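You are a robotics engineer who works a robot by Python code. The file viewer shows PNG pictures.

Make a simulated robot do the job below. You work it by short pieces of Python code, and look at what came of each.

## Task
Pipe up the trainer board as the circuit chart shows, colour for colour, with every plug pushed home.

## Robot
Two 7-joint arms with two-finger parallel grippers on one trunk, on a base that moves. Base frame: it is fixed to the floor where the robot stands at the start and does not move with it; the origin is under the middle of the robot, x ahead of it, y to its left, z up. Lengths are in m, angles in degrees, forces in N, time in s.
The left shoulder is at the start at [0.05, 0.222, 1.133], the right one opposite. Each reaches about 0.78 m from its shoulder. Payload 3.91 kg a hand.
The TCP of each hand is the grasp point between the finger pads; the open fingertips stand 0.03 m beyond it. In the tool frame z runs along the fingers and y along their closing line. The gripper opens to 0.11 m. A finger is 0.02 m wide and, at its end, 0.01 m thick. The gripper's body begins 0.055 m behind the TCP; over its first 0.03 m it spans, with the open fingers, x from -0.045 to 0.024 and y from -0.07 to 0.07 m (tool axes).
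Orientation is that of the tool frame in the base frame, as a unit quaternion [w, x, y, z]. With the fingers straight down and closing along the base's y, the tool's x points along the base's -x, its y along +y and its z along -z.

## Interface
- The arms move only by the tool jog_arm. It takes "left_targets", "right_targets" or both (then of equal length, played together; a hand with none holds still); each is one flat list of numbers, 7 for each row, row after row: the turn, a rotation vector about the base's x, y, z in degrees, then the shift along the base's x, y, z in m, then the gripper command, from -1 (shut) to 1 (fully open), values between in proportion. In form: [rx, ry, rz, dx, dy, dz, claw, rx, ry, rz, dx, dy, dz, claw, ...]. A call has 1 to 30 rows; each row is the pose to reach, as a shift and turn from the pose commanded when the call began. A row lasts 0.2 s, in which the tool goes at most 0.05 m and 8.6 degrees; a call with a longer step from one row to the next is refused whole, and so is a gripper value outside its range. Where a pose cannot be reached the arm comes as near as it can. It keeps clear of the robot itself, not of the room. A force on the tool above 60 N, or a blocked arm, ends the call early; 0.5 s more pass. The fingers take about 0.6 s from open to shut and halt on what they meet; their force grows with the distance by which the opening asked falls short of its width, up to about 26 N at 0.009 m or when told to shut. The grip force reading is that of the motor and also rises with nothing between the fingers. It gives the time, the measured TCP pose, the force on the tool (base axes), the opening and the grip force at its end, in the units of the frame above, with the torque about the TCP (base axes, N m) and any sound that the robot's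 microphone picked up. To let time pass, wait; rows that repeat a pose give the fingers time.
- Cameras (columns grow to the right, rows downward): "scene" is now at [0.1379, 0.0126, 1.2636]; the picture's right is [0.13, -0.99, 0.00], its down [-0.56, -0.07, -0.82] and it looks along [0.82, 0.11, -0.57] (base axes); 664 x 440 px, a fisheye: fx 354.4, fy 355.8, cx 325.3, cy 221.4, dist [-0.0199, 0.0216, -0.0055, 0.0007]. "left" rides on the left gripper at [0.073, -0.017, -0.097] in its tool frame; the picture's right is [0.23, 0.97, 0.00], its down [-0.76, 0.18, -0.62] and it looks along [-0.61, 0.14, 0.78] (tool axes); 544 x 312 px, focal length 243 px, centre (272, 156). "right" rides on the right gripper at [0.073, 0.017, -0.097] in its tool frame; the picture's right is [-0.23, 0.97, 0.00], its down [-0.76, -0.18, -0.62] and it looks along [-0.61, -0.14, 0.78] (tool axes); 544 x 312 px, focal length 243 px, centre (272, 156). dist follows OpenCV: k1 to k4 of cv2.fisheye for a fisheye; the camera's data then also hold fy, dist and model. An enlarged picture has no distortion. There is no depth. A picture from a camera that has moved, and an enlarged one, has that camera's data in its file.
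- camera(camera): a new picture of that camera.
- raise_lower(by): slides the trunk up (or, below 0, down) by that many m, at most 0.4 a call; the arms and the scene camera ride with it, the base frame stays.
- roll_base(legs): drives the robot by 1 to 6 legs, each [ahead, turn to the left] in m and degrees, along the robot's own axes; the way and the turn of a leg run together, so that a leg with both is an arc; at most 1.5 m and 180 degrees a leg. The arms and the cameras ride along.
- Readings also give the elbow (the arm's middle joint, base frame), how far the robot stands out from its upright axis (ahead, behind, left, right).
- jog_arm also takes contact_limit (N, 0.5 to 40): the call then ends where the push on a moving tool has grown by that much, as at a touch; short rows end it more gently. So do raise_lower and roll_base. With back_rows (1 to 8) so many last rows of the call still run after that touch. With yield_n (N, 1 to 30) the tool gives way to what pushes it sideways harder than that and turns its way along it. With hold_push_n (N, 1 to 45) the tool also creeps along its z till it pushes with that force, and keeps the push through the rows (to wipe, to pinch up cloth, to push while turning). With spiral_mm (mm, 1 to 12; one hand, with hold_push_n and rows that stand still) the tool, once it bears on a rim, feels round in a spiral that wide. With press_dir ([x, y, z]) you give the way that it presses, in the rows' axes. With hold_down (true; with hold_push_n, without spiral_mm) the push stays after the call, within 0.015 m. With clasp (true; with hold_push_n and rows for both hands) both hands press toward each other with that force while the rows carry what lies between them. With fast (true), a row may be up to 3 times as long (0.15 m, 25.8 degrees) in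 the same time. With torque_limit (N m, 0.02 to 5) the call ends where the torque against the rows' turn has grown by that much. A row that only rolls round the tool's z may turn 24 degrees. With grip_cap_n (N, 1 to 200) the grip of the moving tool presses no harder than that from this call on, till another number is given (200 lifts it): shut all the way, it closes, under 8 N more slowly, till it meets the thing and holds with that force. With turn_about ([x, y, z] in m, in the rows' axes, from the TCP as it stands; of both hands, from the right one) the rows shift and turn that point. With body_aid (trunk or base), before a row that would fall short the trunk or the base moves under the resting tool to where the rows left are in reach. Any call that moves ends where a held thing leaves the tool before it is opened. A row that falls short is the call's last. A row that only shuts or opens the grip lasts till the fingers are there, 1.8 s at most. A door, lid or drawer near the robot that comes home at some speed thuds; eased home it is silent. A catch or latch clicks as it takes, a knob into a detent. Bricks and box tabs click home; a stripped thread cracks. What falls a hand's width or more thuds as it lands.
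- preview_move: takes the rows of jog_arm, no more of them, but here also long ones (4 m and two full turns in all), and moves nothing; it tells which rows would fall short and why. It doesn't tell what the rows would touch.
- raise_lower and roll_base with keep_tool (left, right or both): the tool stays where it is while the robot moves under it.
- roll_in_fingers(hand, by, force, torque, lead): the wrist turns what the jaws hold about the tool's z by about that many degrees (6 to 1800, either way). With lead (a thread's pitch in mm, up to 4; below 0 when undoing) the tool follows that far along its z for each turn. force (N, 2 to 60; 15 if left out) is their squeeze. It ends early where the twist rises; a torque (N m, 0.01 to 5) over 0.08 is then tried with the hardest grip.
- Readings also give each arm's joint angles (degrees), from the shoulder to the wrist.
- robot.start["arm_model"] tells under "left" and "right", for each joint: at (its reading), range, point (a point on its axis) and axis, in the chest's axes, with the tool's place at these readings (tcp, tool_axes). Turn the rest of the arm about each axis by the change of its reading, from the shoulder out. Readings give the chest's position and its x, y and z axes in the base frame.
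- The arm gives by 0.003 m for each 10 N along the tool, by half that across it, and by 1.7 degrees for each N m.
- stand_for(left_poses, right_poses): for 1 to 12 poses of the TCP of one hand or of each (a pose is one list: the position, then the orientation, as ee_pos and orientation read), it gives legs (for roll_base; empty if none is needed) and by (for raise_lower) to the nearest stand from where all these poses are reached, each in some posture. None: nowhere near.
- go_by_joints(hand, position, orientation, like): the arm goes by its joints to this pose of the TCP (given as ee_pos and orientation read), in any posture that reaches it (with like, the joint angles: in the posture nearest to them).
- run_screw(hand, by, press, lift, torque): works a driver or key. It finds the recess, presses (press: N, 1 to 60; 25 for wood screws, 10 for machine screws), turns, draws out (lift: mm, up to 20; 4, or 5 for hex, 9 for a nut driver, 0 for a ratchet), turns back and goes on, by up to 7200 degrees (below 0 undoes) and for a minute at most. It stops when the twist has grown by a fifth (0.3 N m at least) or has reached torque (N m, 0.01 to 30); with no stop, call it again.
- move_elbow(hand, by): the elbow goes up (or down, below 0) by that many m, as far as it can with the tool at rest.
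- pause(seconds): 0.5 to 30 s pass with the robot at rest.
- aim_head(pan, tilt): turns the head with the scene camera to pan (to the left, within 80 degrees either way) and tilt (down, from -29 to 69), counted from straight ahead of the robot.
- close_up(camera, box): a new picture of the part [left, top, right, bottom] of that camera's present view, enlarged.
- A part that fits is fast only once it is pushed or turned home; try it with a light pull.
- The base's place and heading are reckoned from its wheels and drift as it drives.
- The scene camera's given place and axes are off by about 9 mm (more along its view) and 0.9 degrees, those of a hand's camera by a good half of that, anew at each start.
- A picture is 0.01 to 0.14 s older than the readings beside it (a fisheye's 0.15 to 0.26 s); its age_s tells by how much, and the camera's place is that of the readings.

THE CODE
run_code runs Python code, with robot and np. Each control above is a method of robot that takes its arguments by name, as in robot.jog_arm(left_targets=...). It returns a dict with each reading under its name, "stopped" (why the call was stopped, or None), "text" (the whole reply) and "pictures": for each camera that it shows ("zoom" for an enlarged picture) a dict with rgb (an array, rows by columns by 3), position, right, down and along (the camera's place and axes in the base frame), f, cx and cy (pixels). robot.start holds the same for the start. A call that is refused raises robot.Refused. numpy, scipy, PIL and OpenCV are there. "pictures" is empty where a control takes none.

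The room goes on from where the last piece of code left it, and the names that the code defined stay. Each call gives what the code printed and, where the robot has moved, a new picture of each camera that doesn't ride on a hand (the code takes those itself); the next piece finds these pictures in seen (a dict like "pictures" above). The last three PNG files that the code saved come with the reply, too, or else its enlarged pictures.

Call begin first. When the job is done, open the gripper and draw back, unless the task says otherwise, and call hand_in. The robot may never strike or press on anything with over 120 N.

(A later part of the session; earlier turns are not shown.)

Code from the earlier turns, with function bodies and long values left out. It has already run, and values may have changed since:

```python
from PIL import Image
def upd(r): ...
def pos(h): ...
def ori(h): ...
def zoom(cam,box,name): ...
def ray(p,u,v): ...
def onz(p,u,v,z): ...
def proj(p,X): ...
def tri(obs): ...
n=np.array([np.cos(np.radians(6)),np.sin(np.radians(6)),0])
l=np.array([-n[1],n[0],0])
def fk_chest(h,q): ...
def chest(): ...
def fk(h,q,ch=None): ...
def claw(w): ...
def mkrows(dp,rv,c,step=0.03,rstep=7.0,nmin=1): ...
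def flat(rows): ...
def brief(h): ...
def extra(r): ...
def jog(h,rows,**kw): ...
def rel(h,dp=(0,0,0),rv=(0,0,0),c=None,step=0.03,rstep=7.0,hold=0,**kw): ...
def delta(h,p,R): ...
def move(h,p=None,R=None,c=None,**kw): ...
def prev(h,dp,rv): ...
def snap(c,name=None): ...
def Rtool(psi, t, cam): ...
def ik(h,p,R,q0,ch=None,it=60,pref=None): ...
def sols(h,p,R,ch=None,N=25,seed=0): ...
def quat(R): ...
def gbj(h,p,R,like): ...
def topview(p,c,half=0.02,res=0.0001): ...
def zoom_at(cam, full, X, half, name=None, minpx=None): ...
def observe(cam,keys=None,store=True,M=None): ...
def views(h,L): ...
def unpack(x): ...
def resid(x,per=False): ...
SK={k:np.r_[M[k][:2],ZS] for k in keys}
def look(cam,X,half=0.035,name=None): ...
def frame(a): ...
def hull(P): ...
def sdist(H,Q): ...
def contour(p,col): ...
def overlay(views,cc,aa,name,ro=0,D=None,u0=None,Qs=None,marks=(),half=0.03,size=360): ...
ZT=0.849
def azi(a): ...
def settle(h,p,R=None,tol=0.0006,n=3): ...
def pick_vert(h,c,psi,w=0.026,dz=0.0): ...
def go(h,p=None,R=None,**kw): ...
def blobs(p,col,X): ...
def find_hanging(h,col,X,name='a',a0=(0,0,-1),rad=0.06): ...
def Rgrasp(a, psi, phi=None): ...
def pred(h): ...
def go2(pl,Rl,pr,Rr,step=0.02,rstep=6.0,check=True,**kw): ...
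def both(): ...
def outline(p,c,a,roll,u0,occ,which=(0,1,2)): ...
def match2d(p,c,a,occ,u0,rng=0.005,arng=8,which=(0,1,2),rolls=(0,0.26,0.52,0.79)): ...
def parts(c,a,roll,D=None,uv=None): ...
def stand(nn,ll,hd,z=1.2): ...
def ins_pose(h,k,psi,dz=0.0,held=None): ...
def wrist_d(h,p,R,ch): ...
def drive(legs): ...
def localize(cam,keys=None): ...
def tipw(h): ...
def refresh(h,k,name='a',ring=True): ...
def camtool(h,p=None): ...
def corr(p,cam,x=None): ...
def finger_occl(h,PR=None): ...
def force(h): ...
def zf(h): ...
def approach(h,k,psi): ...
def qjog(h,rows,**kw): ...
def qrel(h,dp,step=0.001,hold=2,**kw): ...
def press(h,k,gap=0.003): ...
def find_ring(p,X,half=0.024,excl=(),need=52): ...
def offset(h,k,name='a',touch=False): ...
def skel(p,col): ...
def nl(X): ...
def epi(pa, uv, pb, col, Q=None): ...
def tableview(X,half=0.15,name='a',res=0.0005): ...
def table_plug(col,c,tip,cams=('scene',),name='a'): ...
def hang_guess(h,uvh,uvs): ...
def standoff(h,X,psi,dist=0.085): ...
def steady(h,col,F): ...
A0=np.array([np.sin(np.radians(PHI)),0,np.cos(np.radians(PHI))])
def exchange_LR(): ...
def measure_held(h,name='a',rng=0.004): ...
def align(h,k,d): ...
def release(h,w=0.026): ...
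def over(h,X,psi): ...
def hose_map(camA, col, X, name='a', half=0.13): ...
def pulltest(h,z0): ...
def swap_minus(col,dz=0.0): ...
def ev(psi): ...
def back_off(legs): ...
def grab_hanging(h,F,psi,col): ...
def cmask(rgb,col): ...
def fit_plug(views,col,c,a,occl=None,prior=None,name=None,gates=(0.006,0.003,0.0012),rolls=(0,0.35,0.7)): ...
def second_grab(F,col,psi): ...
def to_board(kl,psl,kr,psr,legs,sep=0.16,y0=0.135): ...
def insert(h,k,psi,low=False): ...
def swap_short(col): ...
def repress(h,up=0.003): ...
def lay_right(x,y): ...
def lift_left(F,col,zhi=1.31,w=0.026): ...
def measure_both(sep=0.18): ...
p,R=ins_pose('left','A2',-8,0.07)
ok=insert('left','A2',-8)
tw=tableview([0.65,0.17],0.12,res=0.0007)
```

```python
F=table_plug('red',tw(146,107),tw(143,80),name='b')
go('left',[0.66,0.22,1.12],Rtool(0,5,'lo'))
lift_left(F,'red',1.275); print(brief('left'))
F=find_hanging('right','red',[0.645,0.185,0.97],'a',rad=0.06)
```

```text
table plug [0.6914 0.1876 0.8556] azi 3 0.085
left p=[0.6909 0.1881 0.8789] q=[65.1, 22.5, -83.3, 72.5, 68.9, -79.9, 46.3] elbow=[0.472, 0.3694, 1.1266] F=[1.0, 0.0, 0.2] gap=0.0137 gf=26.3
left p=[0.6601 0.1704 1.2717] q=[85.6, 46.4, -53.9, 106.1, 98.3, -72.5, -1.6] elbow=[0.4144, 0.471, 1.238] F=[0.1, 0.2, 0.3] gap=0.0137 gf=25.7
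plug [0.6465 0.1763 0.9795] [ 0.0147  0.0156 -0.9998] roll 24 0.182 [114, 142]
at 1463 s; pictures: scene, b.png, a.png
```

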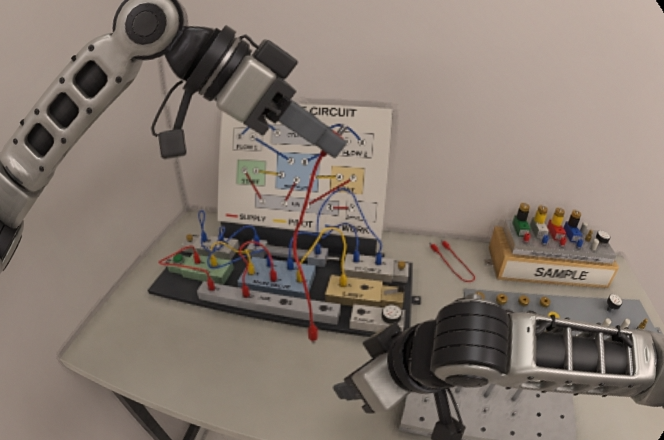

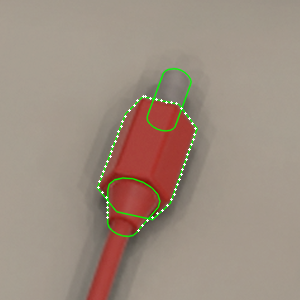

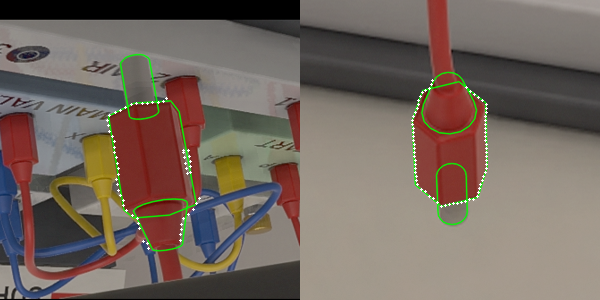

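```python
GC=np.array([0.0027,0,0.027])
F=steady('right','red',F); grab_hanging('right',F,58,'red')
GC=np.array([0.003,0,0.026])
look('right',pred('right'),0.028,'c')
F=swap_short('red')
```

```text
plug [0.6466 0.1763 0.9795] [ 0.0114  0.0139 -0.9998] roll 24 0.179 [114, 141]
last check [1.8 0.7 1.1] depth 4.1 0.091
right p=[0.6403 0.165  1.0021] q=[68.5, 13.2, -82.0, 98.5, 50.2, -66.9, 35.2] elbow=[0.5665, -0.2128, 1.1345] F=[0.5, 0.3, -0.6] gap=0.0121 gf=25.7
plug [0.677  0.1759 1.0023] [ 0.3039 -0.1295 -0.9439] roll 40 0.217 [118, 122]
plug [0.6771 0.1759 1.0024] [ 0.3375 -0.155  -0.9285] roll 57 0.145 [117, 121]
at 1484 s; pictures: scene, c.png, b.png, a.png
```

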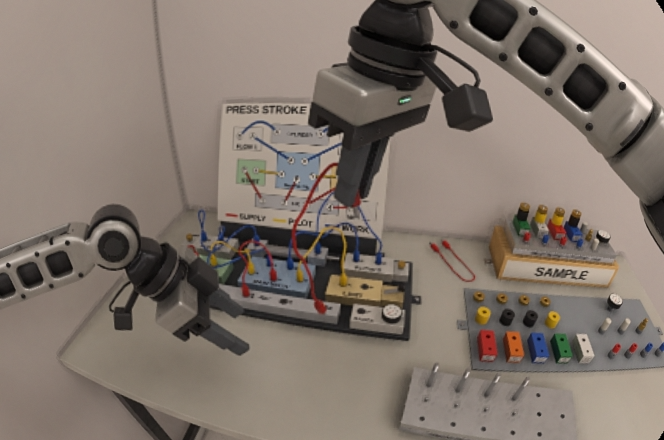

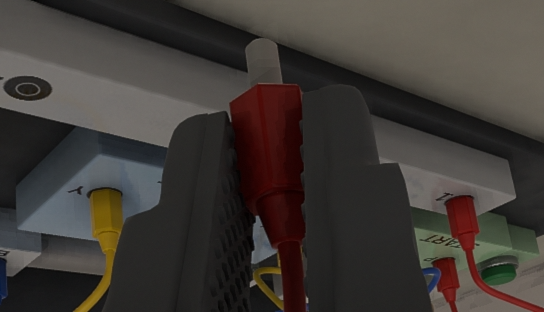

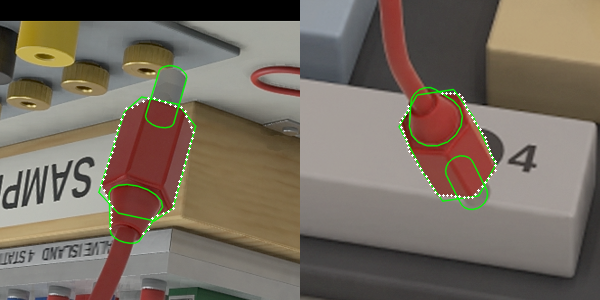

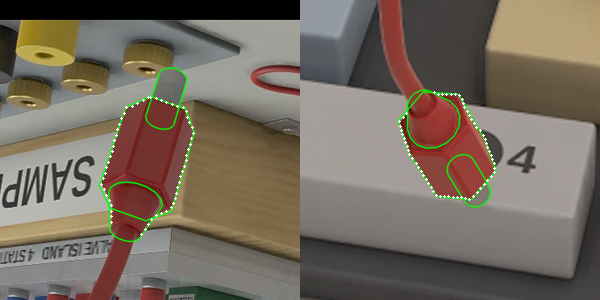

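```python
second_grab(F,'red',-45); measure_both(0.18)
```

```text
last check [ 1.3 -1.1  1. ] depth 4.4 0.112
left p=[0.6607 0.1865 1.0196] q=[47.6, 54.8, -62.3, 118.3, 51.8, -40.6, 8.0] elbow=[0.3389, 0.4872, 1.1239] F=[0.2, -0.4, -0.1] gap=0.0136 gf=26.3
left p=[0.6479 0.2408 1.3463] q=[96.9, 44.4, -47.7, 97.2, 95.6, -96.6, 9.5] elbow=[0.4192, 0.4649, 1.2838] F=[0.0, 0.1, -1.3] gap=0.0136 gf=25.7 el_l 0.419
right p=[0.6397 0.0699 1.3457] q=[97.7, 22.0, -49.9, 96.3, 90.3, -91.5, 16.3] elbow=[0.5739, -0.2599, 1.2935] F=[-0.2, -0.5, -0.2] gap=0.012 gf=25.8
left c [0.0023 0.0005 0.0257] phi 33.9 side -0.2 tip [0.0146 0.0005 0.044 ] miss 0.0010 scores 0.61 0.55
right c [ 0.0014 -0.0002  0.028 ] phi 34.4 side -0.2 tip [ 0.0139 -0.0003  0.0461] miss 0.0013 scores 0.53 0.63
at 1495 s; pictures: scene, a.png, b.png, c.png
```

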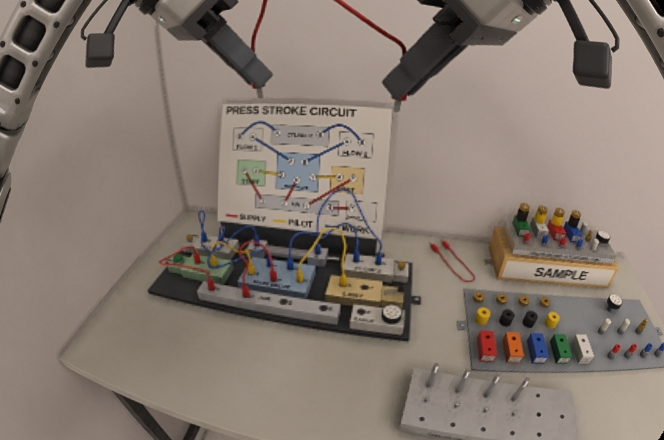

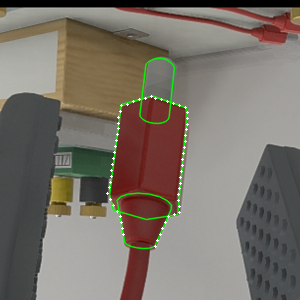

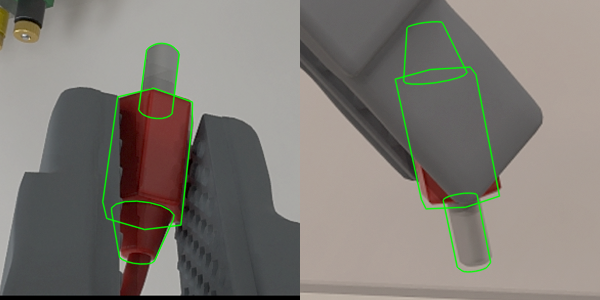

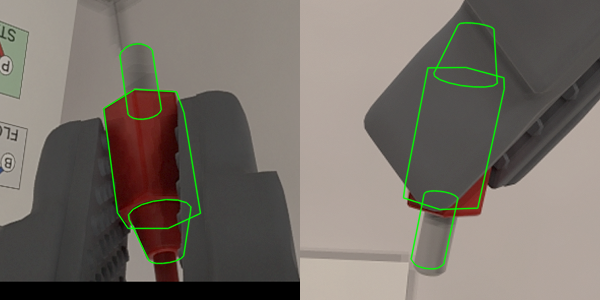

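```python
to_board('A3',-15,'LP',18,[[0.105,0]])
pl,Rl=ins_pose('left','A3',-20,0.07); pr,Rr=ins_pose('right','LP',18,0.07)
go2(pl-0.04*n+0.01*l,Rl,pr-0.07*n,Rr)
pr,Rr=ins_pose('right','LP',18,0.025)
go2(pl-0.03*n+0.01*l,Rl,pr-0.06*n,Rr,step=0.012)
go2(pl-0.01*n+0.01*l-[0,0,0.015],Rl,pr,Rr,step=0.008,contact_limit=5); snap('left','a'); snap('right','b'); both()
```

```text
base None [] n 0.312 l -0.004 hd 1.6 z 1.2367
localize scene 4 shift [-0.0057  0.0134] rot 1.59 max res 0.41
reach 0.484 0.359
left p=[0.7501 0.3006 0.9847] q=[63.1, 63.1, -69.8, 117.8, 62.0, -61.5, 28.5] elbow=[0.4334, 0.5288, 1.1384] F=[0.4, -0.2, 0.0] gap=0.0136 gf=25.9 el_l 0.481
right p=[0.8499 0.1444 0.9534] q=[72.6, 7.3, -83.5, 79.5, 41.7, -74.8, 65.2] elbow=[0.6741, -0.1664, 1.1117] F=[-0.8, -0.1, -0.1] gap=0.012 gf=25.9
at 1509 s; pictures: scene, a.png, b.png
```

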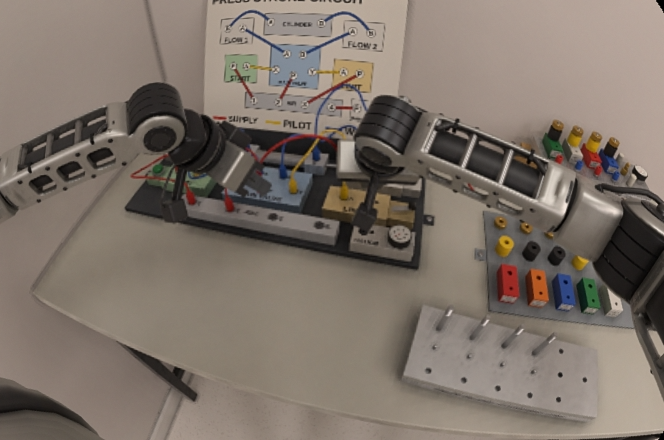

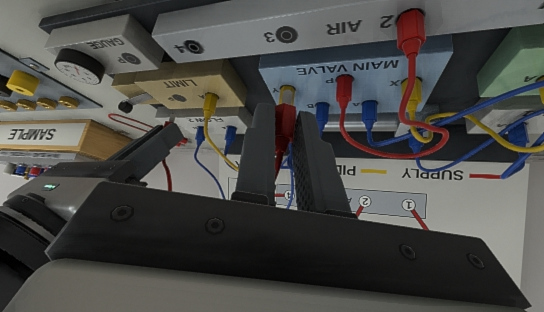

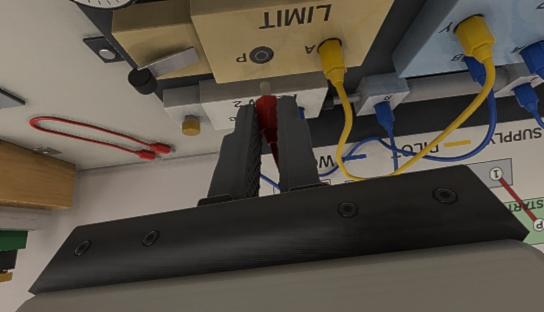

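```python
ok=insert('right','LP',18,low=True)
if ok:
    release('right'); go('right',pos('right')+[-0.02,-0.10,0.07]); both()
    look('scene',SK['LA']+[-0.03,0.04,0.03],0.14,'c')
```

```text
pin shift [ 0.1 -0.1  0. ] ang -0.4 score 0.48 ring [-0.4 -0.3  0. ] r 0.00796 n 72 -> off [  0.7  -0.2 -15.9] axis [ 0.005 -0.007 -1.   ]
pin shift [0. 0. 0.] ang -0.4 score 0.47 ring [ 0.6 -0.4  0. ] r 0.00806 n 68 -> off [-0.4 -0.8 -7.9] axis [ 0.006 -0.005 -1.   ]
3.1:[2, 2, 0] 3.4:[0, 0, 4] 5.7:[-1, 0, 6] 7.0:[0, -1, 9] 7.5:[-1, -1, 11] 10.1:[0, 1, 9] SNAP 11.4:[0, -2, 12] 11.2:[-2, -2, 16]
pull 11.4:[2, 2, 3] 11.3:[0, 2, -4]
LP held True
left p=[0.7515 0.3012 0.9836] q=[62.7, 63.0, -69.9, 117.7, 61.7, -61.1, 28.6] elbow=[0.4329, 0.5264, 1.1414] F=[-0.7, 0.1, 0.2] gap=0.0135 gf=26.2 el_l 0.478
right p=[0.7519 0.0176 1.0768] q=[79.1, 32.4, -72.1, 123.3, 54.6, -96.0, 72.4] elbow=[0.6633, -0.2976, 1.1572] F=[-0.5, -0.1, 0.4] gap=0.0261 gf=0.1
at 1534 s; pictures: scene, a.png, b.png, c.png
```

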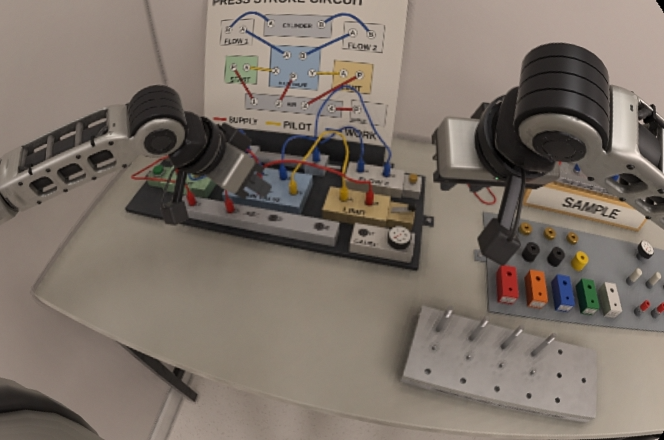

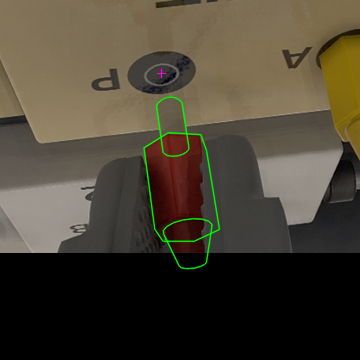

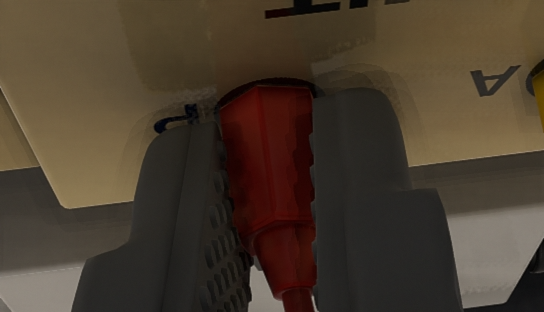

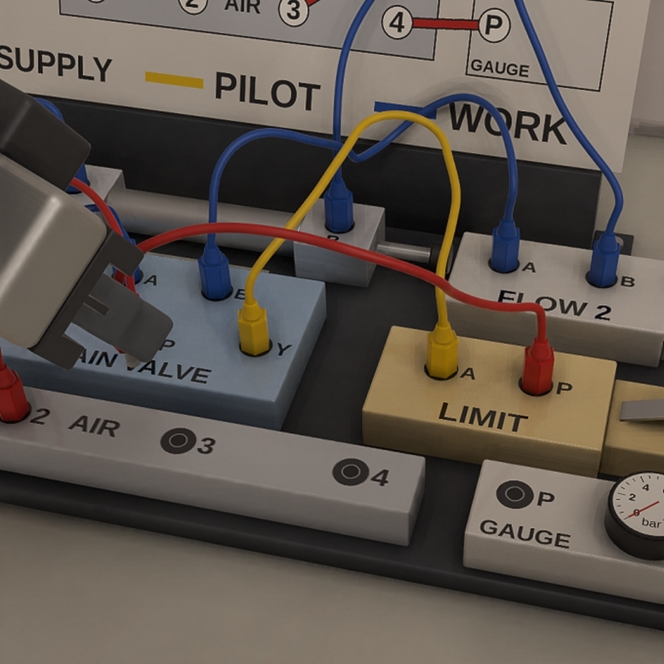

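```python
ok=insert('left','A3',-10)
if ok:
    release('left'); go('left',pos('left')+[0.0,0.06,0.09]); both()
    look('scene',SK['LA']+[-0.03,0.04,0.03],0.14,'c')
```

```text
pin shift [0.1 0.1 0. ] ang -0.0 score 0.53 ring [-1.1 -0.6  0. ] r 0.00802 n 72 -> off [ -1.6  -1.4 -14.6] axis [-0.001 -0.002 -1.   ]
pin shift [0.  0.1 0. ] ang 1.6 score 0.47 ring [-0.2  0.5  0. ] r 0.00801 n 64 -> off [-0.5  1.4 -6.7] axis [-0.    -0.004 -1.   ]
2.5:[0, 0, 1] 3.0:[-1, 1, 4] 5.4:[-2, 3, 6] 7.1:[-2, 2, 9] 7.2:[-2, 1, 10] 10.6:[-2, 1, 8] 11.5:[0, 1, 10] SNAP 11.9:[-1, 2, 16]
pull 11.1:[2, -1, 0] 11.0:[2, -2, -3]
A3 held True
left p=[0.6782 0.3656 1.0977] q=[68.3, 82.6, -54.8, 130.7, 79.9, -72.6, 30.8] elbow=[0.3463, 0.5511, 1.1926] F=[0.2, -0.2, 0.3] gap=0.0265 gf=0.0 el_l 0.512
right p=[0.7525 0.017  1.0768] q=[79.1, 32.3, -72.2, 123.3, 54.5, -96.1, 72.4] elbow=[0.6632, -0.2925, 1.1587] F=[0.5, -0.8, 0.0] gap=0.0261 gf=0.1
at 1561 s; pictures: scene, a.png, b.png, c.png
```

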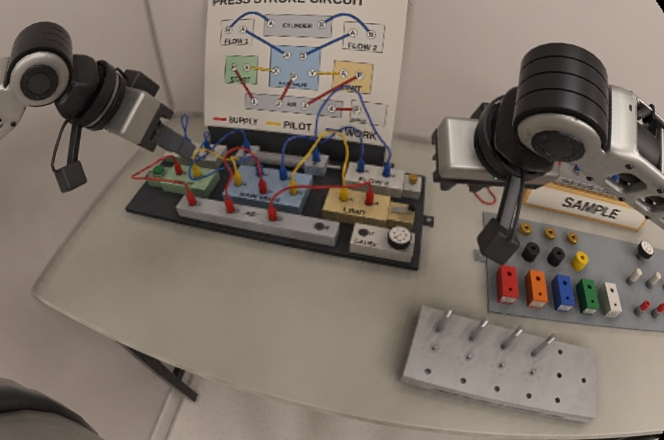

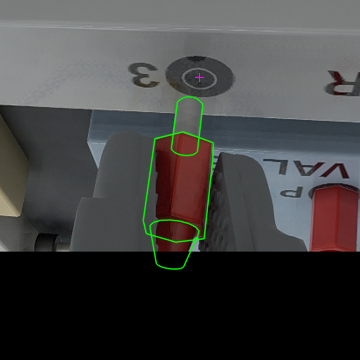

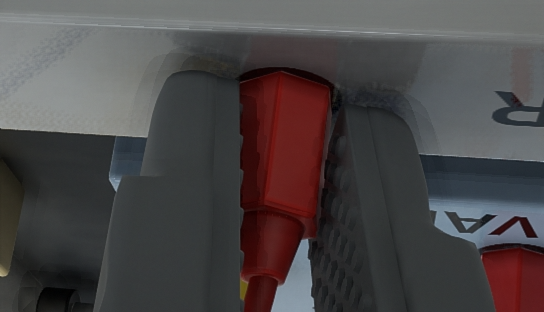

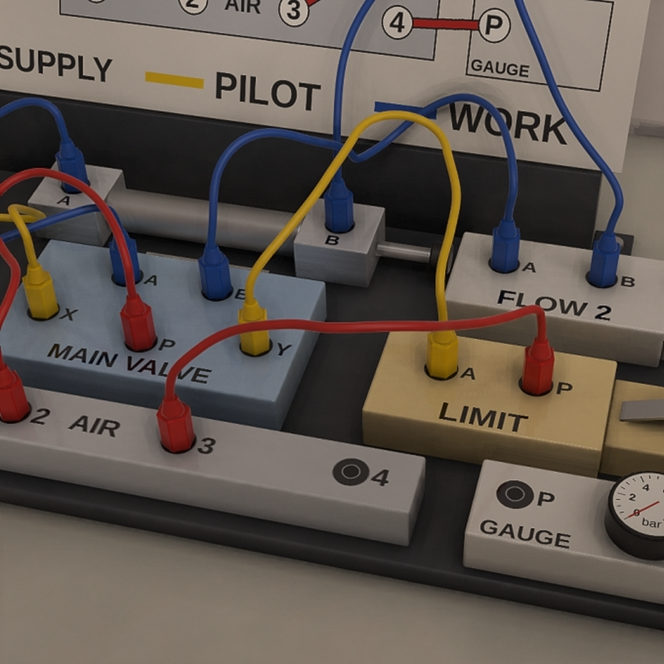

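```python
go2([0.66,0.33,1.16],Rtool(-10,25,'lo'),[0.68,-0.25,1.16],Rtool(10,30,'lo'))
drive([[0,10],[0.05,0]]); upd(robot.aim_head(pan=-22,tilt=36)); robot.pause(seconds=0.5); both()
tw=tableview([1.04,-0.05],0.16,res=0.0006)
```

```text
base None [] n 0.358 l 0.006 hd 12.2 z 1.2032
left p=[0.6461 0.4047 1.1591] q=[82.6, 68.9, -52.0, 127.2, 90.6, -97.5, 39.0] elbow=[0.3651, 0.5624, 1.1983] F=[-0.6, 0.8, -0.4] gap=0.0265 gf=0.0 el_l 0.521
right p=[ 0.7703 -0.1611  1.1591] q=[79.0, 92.7, -47.0, 138.7, 93.5, -89.2, 44.3] elbow=[0.5672, -0.4361, 1.2179] F=[-0.4, 0.2, -0.2] gap=0.0261 gf=0.1
at 1568 s; pictures: scene, a.png
```

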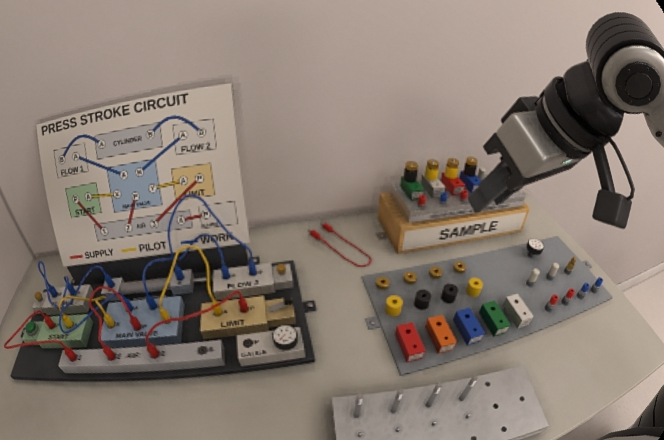

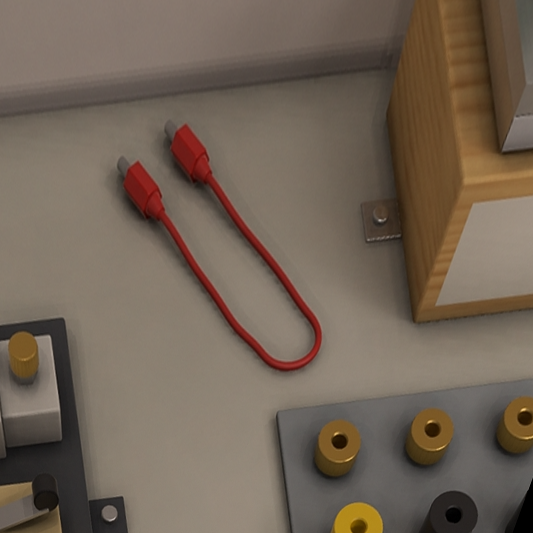

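```python
upd(robot.raise_lower(by=-0.06))
X=tw(232,322); X=X+np.array([0.007,0,0]); X[2]=ZT+0.0023; print(X)
go('right',[0.92,-0.10,1.08],Rtool(30,20,'lo'),c=claw(0.02))
R=Rtool(37,8,'lo'); go('right',X-R.apply([0,0,0.03])+[0,0,0.06],R); both(); print(wrist_d('right',pos('right')-[0,0,0.06],R,chest()))
v=look('right',X,0.05,'b'); im,tw2=topview(v,X,0.04,0.0002); Image.fromarray(im).save('a.png')
```

```text
[ 1.0134 -0.0296  0.8513]
left p=[0.6467 0.4037 1.0995] q=[82.3, 69.1, -52.1, 127.4, 90.3, -97.2, 39.0] elbow=[0.3678, 0.5656, 1.1398] F=[-0.2, -0.4, 0.6] gap=0.0265 gf=0.0 el_l 0.524
right p=[ 1.0081 -0.0307  0.9422] q=[75.7, 33.7, -64.2, 61.2, 69.9, -91.3, 4.0] elbow=[0.7573, -0.2198, 1.093] F=[0.0, -0.1, -0.6] gap=0.02 gf=0.0
0.5315733223783239
at 1573 s; pictures: scene, b.png, a.png
```

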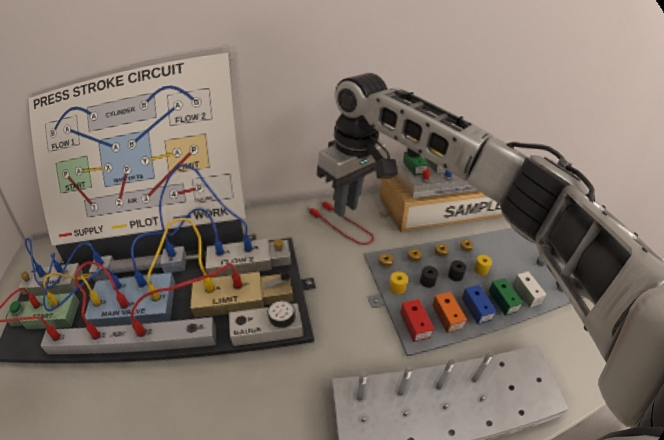

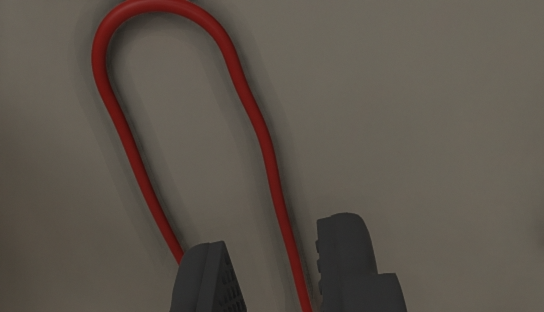

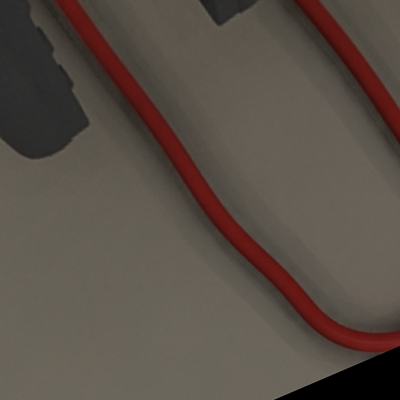

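```python
X=tw2(165,140); p=X-R.apply([0.003,0,0.03]); p[2]=ZT+0.0312
move('right',p+[0,0,0.012],R,step=0.01,hold=1)
r=rel('right',[0,0,-0.016],step=0.002,contact_limit=3); print(brief('right'))
rel('right',[0,0,0.0007],hold=1); rel('right',c=claw(0.008),hold=1); rel('right',c=-1,hold=2); print(brief('right'))
rel('right',[0,0,0.03],step=0.006); print(brief('right')); snap('right','a');
```

```text
! stopped in row 8 (right hand): the force on the tool changed by as much as was asked; the commanded pose now lies on the row's line, as far along as the tool got ["stopped in row 8 (right hand): the force on the tool changed by as much as was asked; the commanded pose now lies on the row's line, as far along as the tool got"]
right p=[ 1.0243 -0.0243  0.8817] q=[71.7, 28.3, -64.5, 49.7, 67.7, -83.7, -1.6] elbow=[0.7578, -0.1932, 1.0671] F=[-0.2, -0.1, 0.5] gap=0.0199 gf=0.1
right p=[ 1.0243 -0.0244  0.8817] q=[71.7, 28.3, -64.5, 49.7, 67.7, -83.7, -1.6] elbow=[0.7578, -0.1932, 1.0671] F=[-0.8, 0.5, 0.9] gap=0.0032 gf=26.1
right p=[ 1.0227 -0.0228  0.9114] q=[74.1, 28.9, -63.6, 51.6, 68.0, -87.3, -0.7] elbow=[0.7624, -0.1934, 1.0774] F=[0.0, -0.5, -0.3] gap=0.0032 gf=25.6
at 1581 s; pictures: scene, a.png
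```

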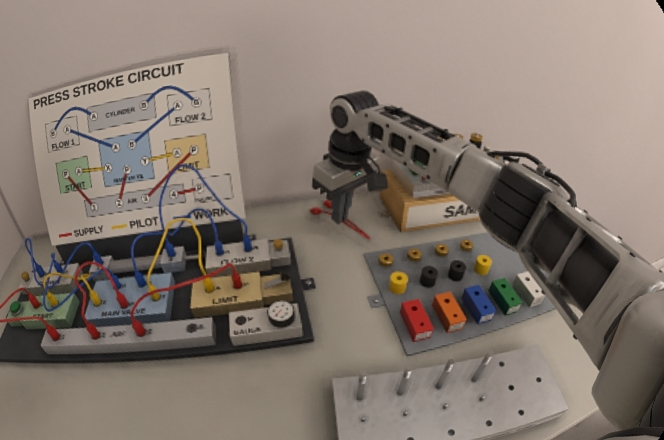

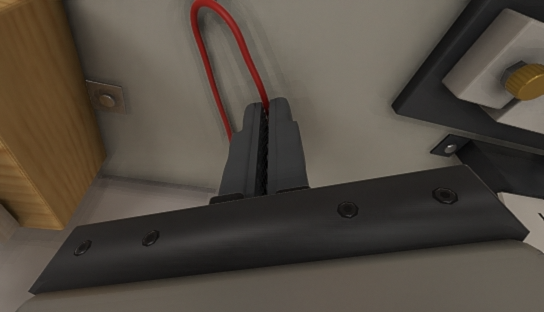

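```python
go('right',[1.035,-0.015,1.02],Rtool(30,22,'lo'),step=0.01)
go('right',[1.03,-0.015,1.12],Rtool(25,33,'lo'),step=0.007)
upd(robot.raise_lower(by=0.08)); robot.pause(seconds=2); both()
upd(robot.aim_head(pan=-15,tilt=28));
```

```text
left p=[0.6457 0.4041 1.1785] q=[83.4, 68.7, -52.2, 126.8, 90.9, -97.9, 39.0] elbow=[0.368, 0.5641, 1.2201] F=[0.0, 0.3, -0.8] gap=0.0265 gf=0.0 el_l 0.523
right p=[ 1.0328 -0.0143  1.1977] q=[87.5, 37.5, -56.6, 72.5, 64.8, -88.7, 20.8] elbow=[0.7584, -0.2357, 1.2198] F=[-0.7, -0.6, 0.2] gap=0.0029 gf=25.6
at 1592 s; pictures: scene
```

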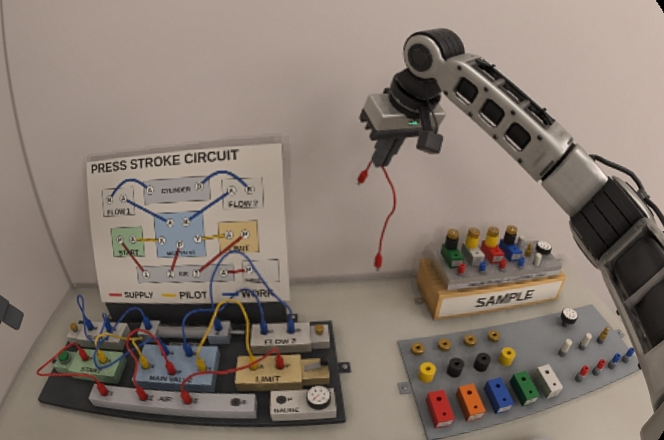

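```python
go('right',[1.0,-0.02,1.25],Rtool(25,38,'lo'),step=0.008)
go('right',[0.80,0.0,1.26],Rtool(45,38,'lo'),step=0.008); robot.pause(seconds=1)
back_off([[-0.152,0],[0,-10.5]]); robot.pause(seconds=1); both()
upd(robot.aim_head(pan=12,tilt=32))
go('left',[0.585,0.28,1.025],Rtool(-55,33,'lo'),c=claw(0.06))
go('right',[0.655,0.17,1.24],Rtool(62,38,'lo'),step=0.008); robot.pause(seconds=5); both(); snap('left','a');
```

```text
base None [] n 0.211 l -0.025 hd 1.4 z 1.2335
left p=[0.5618 0.2992 1.1926] q=[82.5, 68.6, -51.3, 127.0, 90.8, -98.1, 39.0] elbow=[0.3189, 0.509, 1.2302] F=[-0.9, 0.0, 0.8] gap=0.0265 gf=0.2 el_l 0.473
right p=[ 0.6391 -0.1269  1.271 ] q=[87.3, 51.7, -43.4, 122.8, 86.4, -99.9, 40.1] elbow=[0.5104, -0.4161, 1.2353] F=[0.3, 0.3, 0.5] gap=0.0029 gf=25.7
left p=[0.5841 0.2784 1.0246] q=[53.9, 74.6, -59.7, 119.2, 92.5, -59.3, -23.8] elbow=[0.2774, 0.5121, 1.1856] F=[-0.3, -0.2, -0.5] gap=0.0601 gf=0.1 el_l 0.48
right p=[0.6561 0.1709 1.2408] q=[90.9, 4.0, -60.5, 87.4, 72.0, -85.5, 25.0] elbow=[0.5862, -0.1829, 1.2482] F=[0.7, -0.1, -0.6] gap=0.0029 gf=26.1
at 1622 s; pictures: scene, a.png
```

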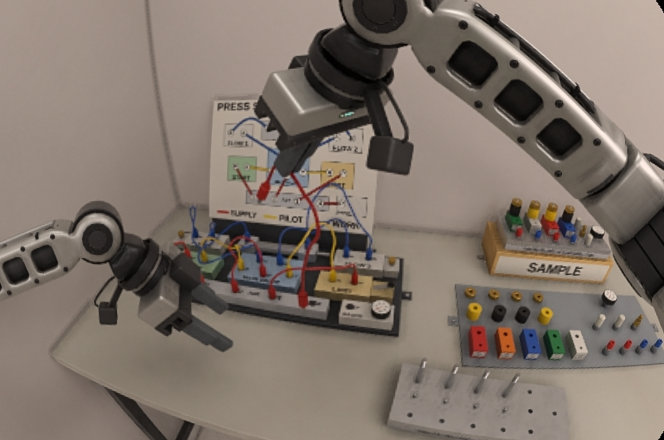

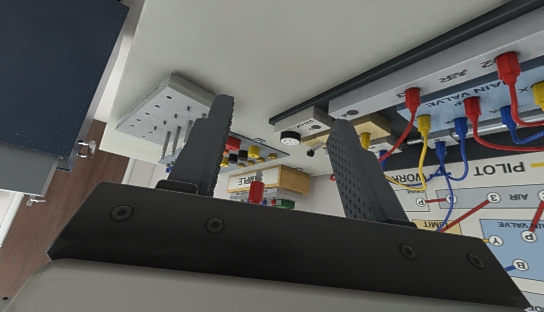

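```python
X=hang_guess('left',(257,191),(303,298)); standoff('left',X,-55,0.10)
F=find_hanging('left','red',X,'b',rad=0.03); F=steady('left','red',F)
```

```text
[0.6618 0.1758 1.0235] [0.0014, 0.0014]
plug [0.6607 0.1755 1.0237] [ 0.0025 -0.0023 -1.    ] roll -1 0.119 [131, 156]
plug [0.6607 0.1754 1.0236] [ 0.0004 -0.0026 -1.    ] roll -1 0.117 [127, 157]
at 1623 s; pictures: scene, b.png, a.png
```

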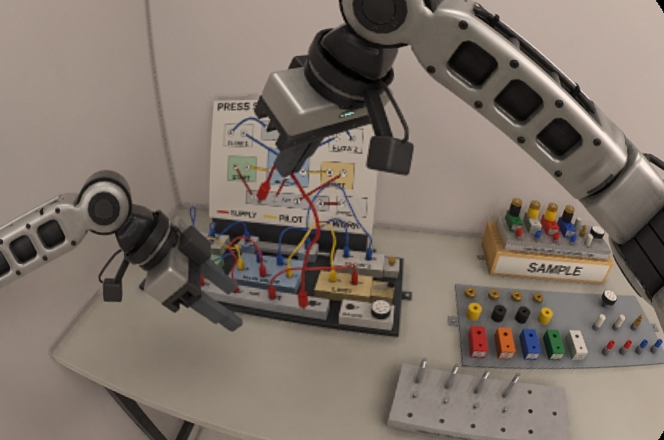

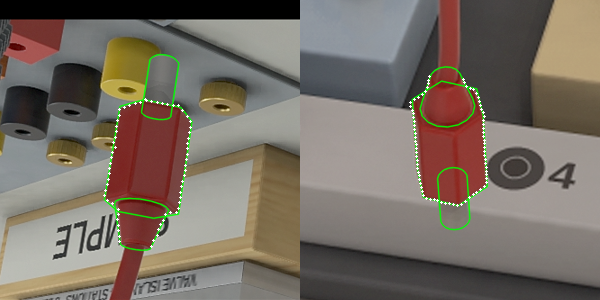

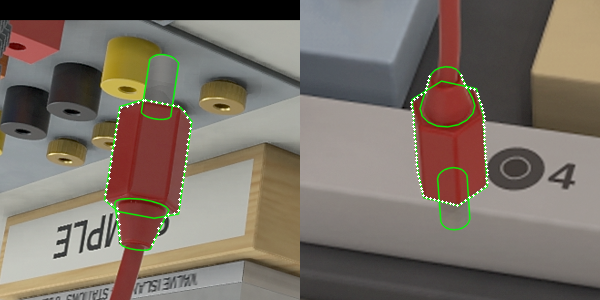

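```python
grab_hanging('left',F,-55,'red')
go2([0.645,0.24,1.10],Rtool(-55,28,'lo'),[0.655,0.10,1.19],Rtool(62,38,'lo'))
go2([0.635,0.24,1.24],Rtool(-55,22,'lo'),[0.655,0.11,1.14],Rtool(62,38,'lo')); both(); snap('scene','b')
rel('right',c=claw(0.05),hold=2)
go('right',[0.60,0.04,1.12],Rtool(60,35,'lo'))
go('right',[0.59,0.08,1.03],Rtool(58,33,'lo'),c=claw(0.06)); robot.pause(seconds=6); snap('right','a');
```

```text
last check [ 1.2 -0.4  0.8] depth 4.1 0.08
left p=[0.6537 0.1857 1.0459] q=[64.2, 50.9, -63.1, 110.4, 81.8, -68.7, -7.9] elbow=[0.3863, 0.4642, 1.1525] F=[0.1, 0.5, 0.6] gap=0.0136 gf=25.8
left p=[0.6314 0.2392 1.2396] q=[93.3, 47.6, -57.7, 98.5, 101.8, -102.2, -7.3] elbow=[0.4164, 0.4555, 1.2522] F=[0.5, -0.6, 0.4] gap=0.0136 gf=26.0 el_l 0.409
right p=[0.6553 0.1089 1.142 ] q=[78.7, 18.8, -65.3, 105.0, 67.0, -78.7, 26.5] elbow=[0.5806, -0.257, 1.1804] F=[-0.4, 1.2, 0.0] gap=0.003 gf=25.8
at 1643 s; pictures: scene, b.png, a.png
```

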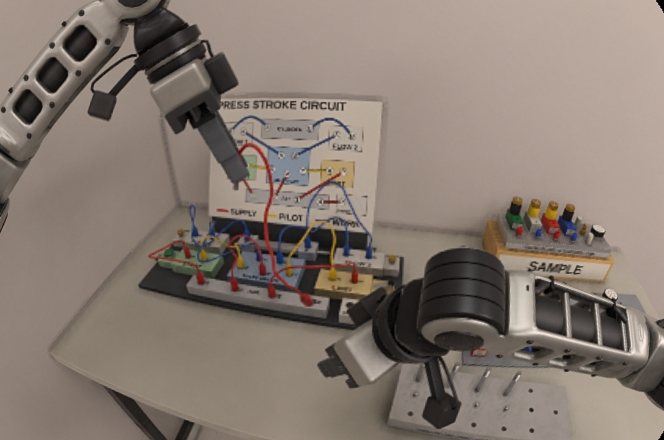

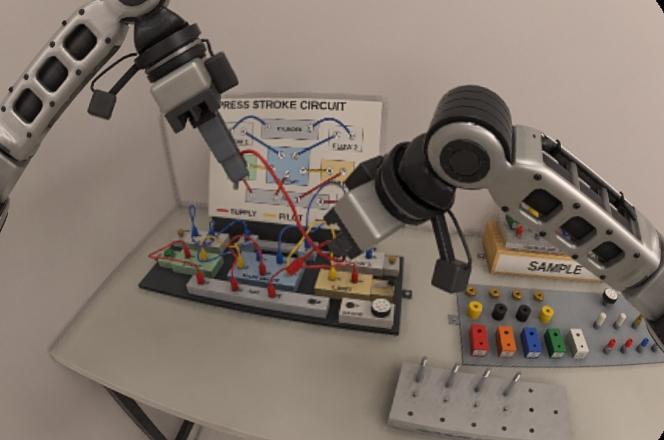

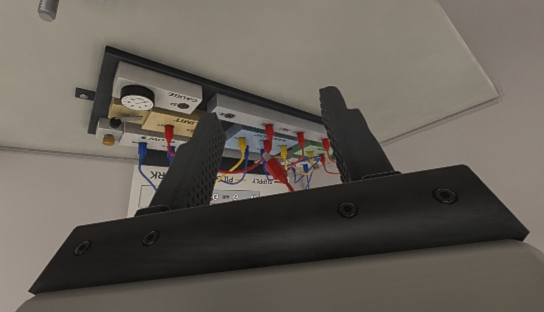

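```python
X=hang_guess('right',(276,170),(306,299)); R=Rtool(88,33,'lo')
go('right',X-R.apply(GC)-0.09*ev(88)+[0,0,0.03],R); robot.pause(seconds=1)
F=find_hanging('right','red',X,'b',a0=(0.4,-0.3,-0.85),rad=0.03); F=steady('right','red',F)
```

```text
[0.6709 0.1751 1.0114] [0.0005, 0.0005]
plug [0.668 0.173 1.012] [ 0.4635 -0.1263 -0.877 ] roll 11 0.091 [112, 118]
plug [0.668 0.173 1.012] [ 0.4632 -0.1278 -0.877 ] roll 5 0.093 [112, 118]
at 1647 s; pictures: scene, b.png, a.png
```

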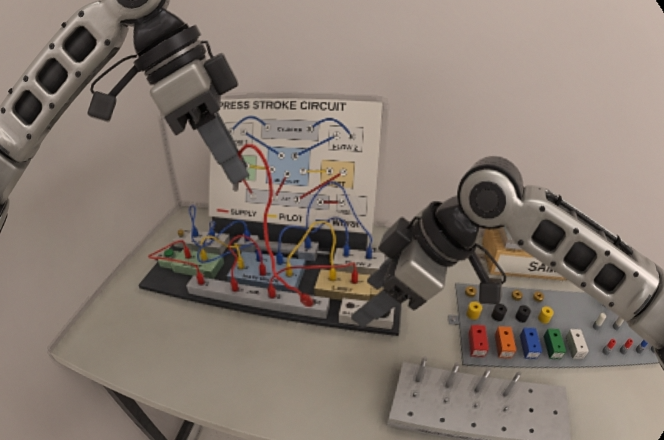

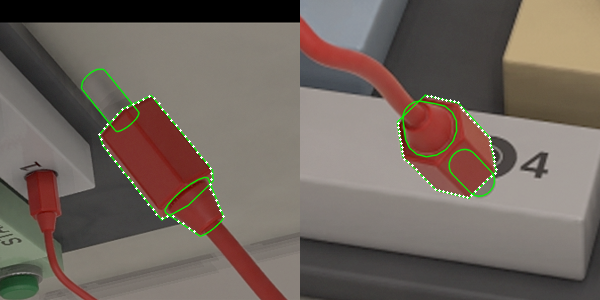

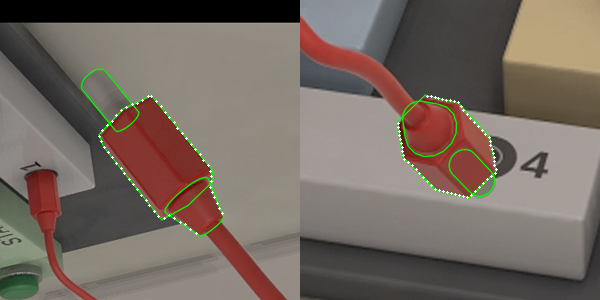

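```python
GC=np.array([0.0027,0,0.027])
R=Rgrasp(F['a'],72); e=R.apply([-A0[2],0,A0[0]]); go('right',F['c']-R.apply(GC)-0.08*e,R)
grab_hanging('right',F,72,'red'); GC=np.array([0.003,0,0.026])
go2([0.65,0.24,1.24],Rtool(-48,30,'lo'),[0.645,0.08,1.15],Rtool(64,30,'lo'))
go2([0.65,0.24,1.35],Rtool(-40,40,'lo'),[0.64,0.07,1.345],Rtool(68,42,'lo')); both()
measure_held('left','b'); measure_held('right','c')
```

```text
last check [ 0.7 -0.6  0.3] depth 4.0 0.247
right p=[0.6523 0.164  1.0346] q=[72.2, 7.6, -83.3, 101.3, 34.3, -77.1, 20.5] elbow=[0.5736, -0.2002, 1.1393] F=[0.1, -1.0, -0.6] gap=0.0135 gf=25.6
left p=[0.6487 0.2394 1.3498] q=[101.0, 46.1, -50.0, 93.5, 98.8, -97.0, 6.3] elbow=[0.4159, 0.4528, 1.2839] F=[0.5, 0.4, -0.2] gap=0.0136 gf=25.9 el_l 0.407
right p=[0.6387 0.0724 1.3436] q=[96.1, 14.8, -44.4, 93.0, 85.2, -96.8, 17.3] elbow=[0.5809, -0.244, 1.2731] F=[0.4, -0.3, -0.3] gap=0.0135 gf=26.0
left c [0.0029 0.0002 0.0258] phi 32.5 side 1.2 tip [0.0147 0.0006 0.0443] miss 0.0005 scores 0.59 0.57
right c [ 0.002  -0.0001  0.0307] phi 33.1 side -1.5 tip [ 0.014  -0.0007  0.0492] miss 0.0005 scores 0.50 0.63
at 1659 s; pictures: scene, a.png, b.png, c.png
```

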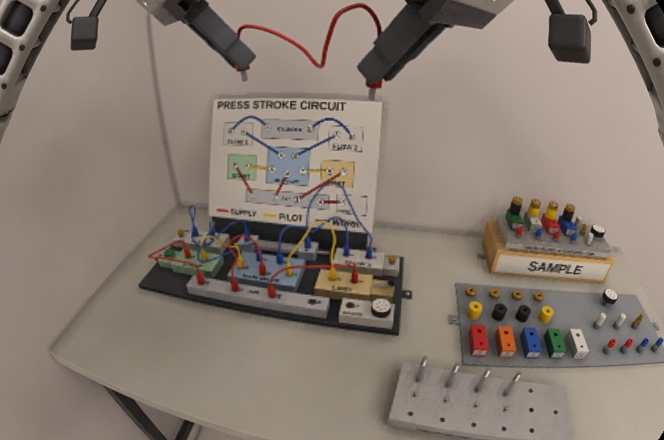

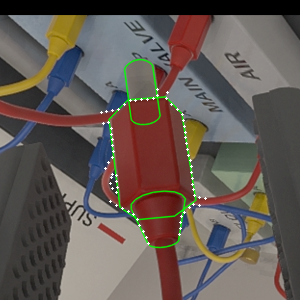

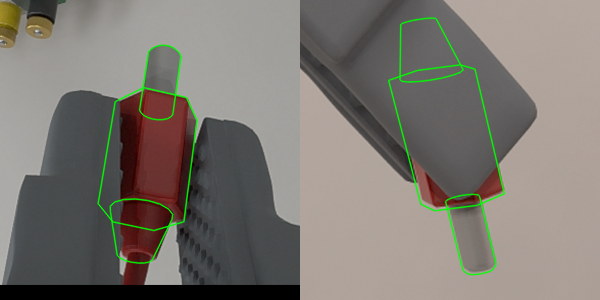

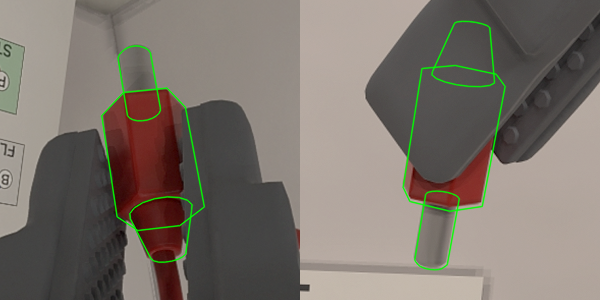

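```python
to_board('A4',-15,'GP',22,[[0.07,0]])
localize('scene')
pl,Rl=ins_pose('left','A4',-25,0.08); pr,Rr=ins_pose('right','GP',22,0.07)
go2(pl-0.04*n+0.085*l,Rl,pr-0.04*n,Rr)
pr,Rr=ins_pose('right','GP',22,0.035)
go2(pl-0.04*n+0.085*l,Rl,pr,Rr,step=0.008,contact_limit=5); snap('left','a'); snap('right','b'); both()
```

```text
base None [] n 0.278 l -0.022 hd 1.5 z 1.2344
few ['A4', 'GP']
reach 0.461 0.394
few ['A4', 'GP']
left p=[0.7258 0.2944 1.0084] q=[65.5, 64.7, -66.9, 113.9, 73.7, -63.1, 15.8] elbow=[0.3999, 0.509, 1.1482] F=[0.1, -0.4, 0.4] gap=0.0136 gf=26.3 el_l 0.464
right p=[0.7847 0.1343 0.9691] q=[67.4, 6.7, -76.0, 86.6, 38.6, -81.4, 60.8] elbow=[0.6353, -0.1906, 1.0907] F=[0.2, -0.4, 0.9] gap=0.0135 gf=26.2
at 1670 s; pictures: scene, a.png, b.png
```

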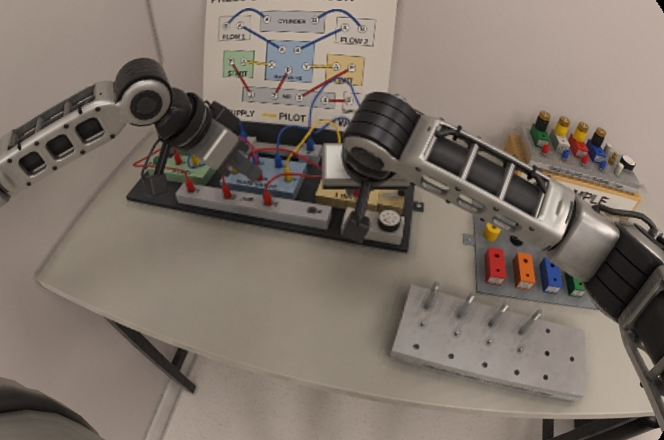

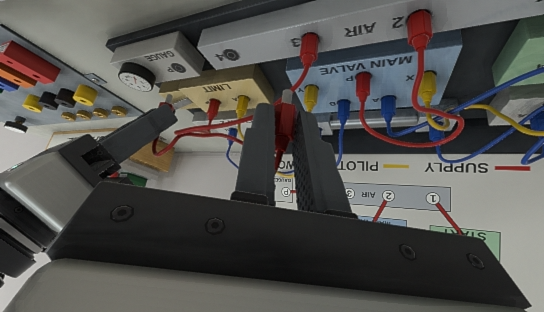

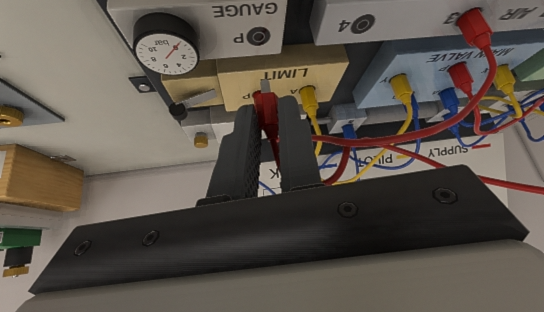

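```python
o=observe('right',['GP','A4'],store=False)
for k in o: print(k,o[k][0]-SK[k]); SK[k]=o[k][0]
ok=insert('right','GP',22)
if ok:
    release('right'); go('right',pos('right')+[0.0,-0.10,0.09]); both()
    look('scene',SK['A4']+[0.0,0.0,0.03],0.14,'c')
```

```text
GP [0.0001 0.0029 0.    ]
A4 [-0.0004  0.0027  0.    ]
pin shift [-0.   0.3  0. ] ang 1.0 score 0.53 ring [-1.  -1.2  0. ] r 0.00797 n 72 -> off [ -0.6   0.9 -15.7] axis [ 0.008 -0.001 -1.   ]
pin shift [0. 0. 0.] ang 1.3 score 0.48 ring [-1.2 -0.2  0. ] r 0.00793 n 64 -> off [ 0.8 -0.2 -8.3] axis [ 0.004 -0.    -1.   ]
3.3:[1, -3, 0] 3.6:[0, -4, 5] 5.9:[-1, -2, 4] 7.2:[1, -3, 7] 7.9:[0, -4, 10] 8.3:[-1, -4, 11] 12.1:[-1, 0, 9] SNAP 12.7:[-1, -3, 12] 12.5:[-2, -2, 16]
pull 11.4:[-1, 5, -2] 11.6:[0, 3, -3]
GP held True
left p=[0.7267 0.2951 1.0081] q=[65.5, 64.8, -66.9, 113.9, 73.7, -63.1, 15.8] elbow=[0.3993, 0.5113, 1.1489] F=[0.7, 0.9, -0.5] gap=0.0136 gf=25.6 el_l 0.467
right p=[ 0.7098 -0.0004  1.1024] q=[76.7, 30.1, -62.9, 123.9, 58.9, -100.9, 67.2] elbow=[0.6361, -0.3075, 1.1473] F=[0.2, 0.0, 0.4] gap=0.0258 gf=0.2
at 1699 s; pictures: scene, a.png, b.png, c.png
```

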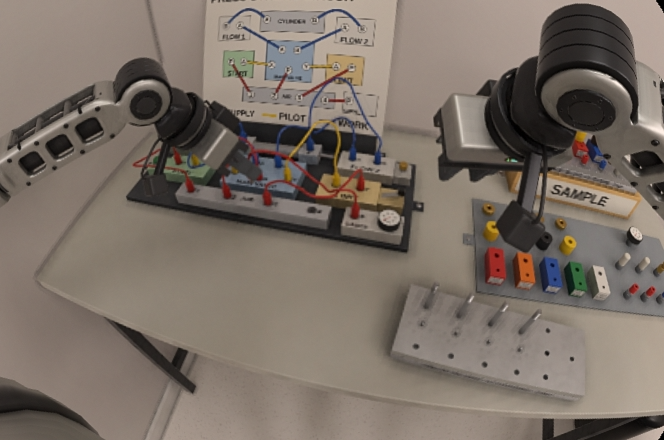

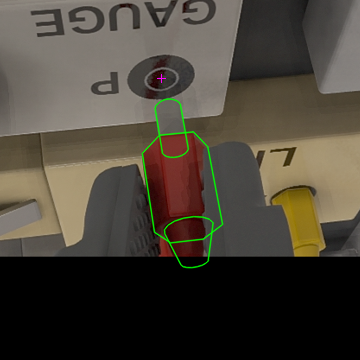

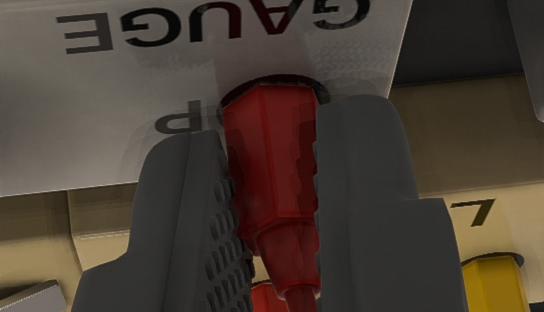

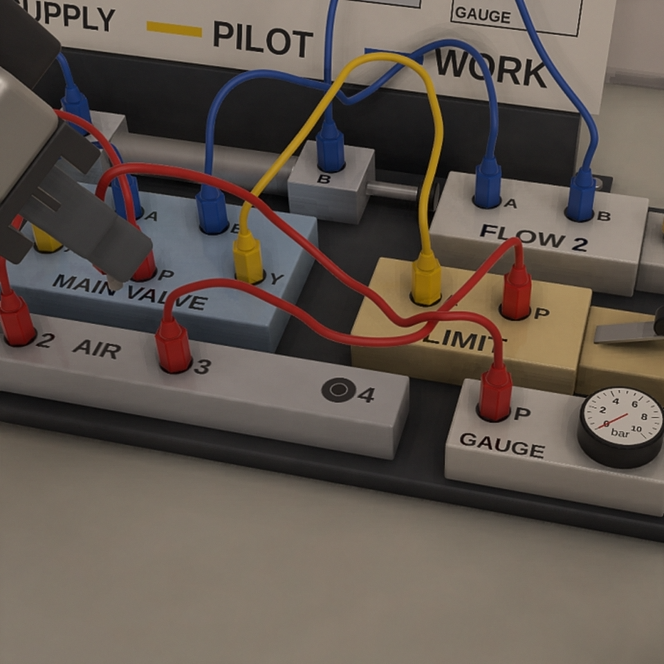

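```python
p,R=ins_pose('left','A4',-8,0.07); go('left',p-0.09*n,R,step=0.012)
p,R=ins_pose('left','A4',-8,0.014); go('left',p-0.09*n,R,step=0.012)
go('left',p,R,step=0.007,contact_limit=5); snap('left','a'); look('scene',SK['A4']+[0.0,0.0,0.03],0.1,'b'); both()
```

```text
left p=[0.7727 0.216  0.9444] q=[61.8, 43.5, -72.9, 106.5, 46.9, -69.1, 48.3] elbow=[0.4786, 0.4463, 1.0995] F=[-0.5, 0.9, -0.5] gap=0.0136 gf=26.1 el_l 0.394
right p=[ 0.7101 -0.0003  1.1024] q=[76.6, 30.1, -63.0, 123.9, 58.8, -100.9, 67.1] elbow=[0.6361, -0.3075, 1.1473] F=[0.5, 0.0, 1.1] gap=0.0258 gf=0.1
at 1707 s; pictures: scene, a.png, b.png
```

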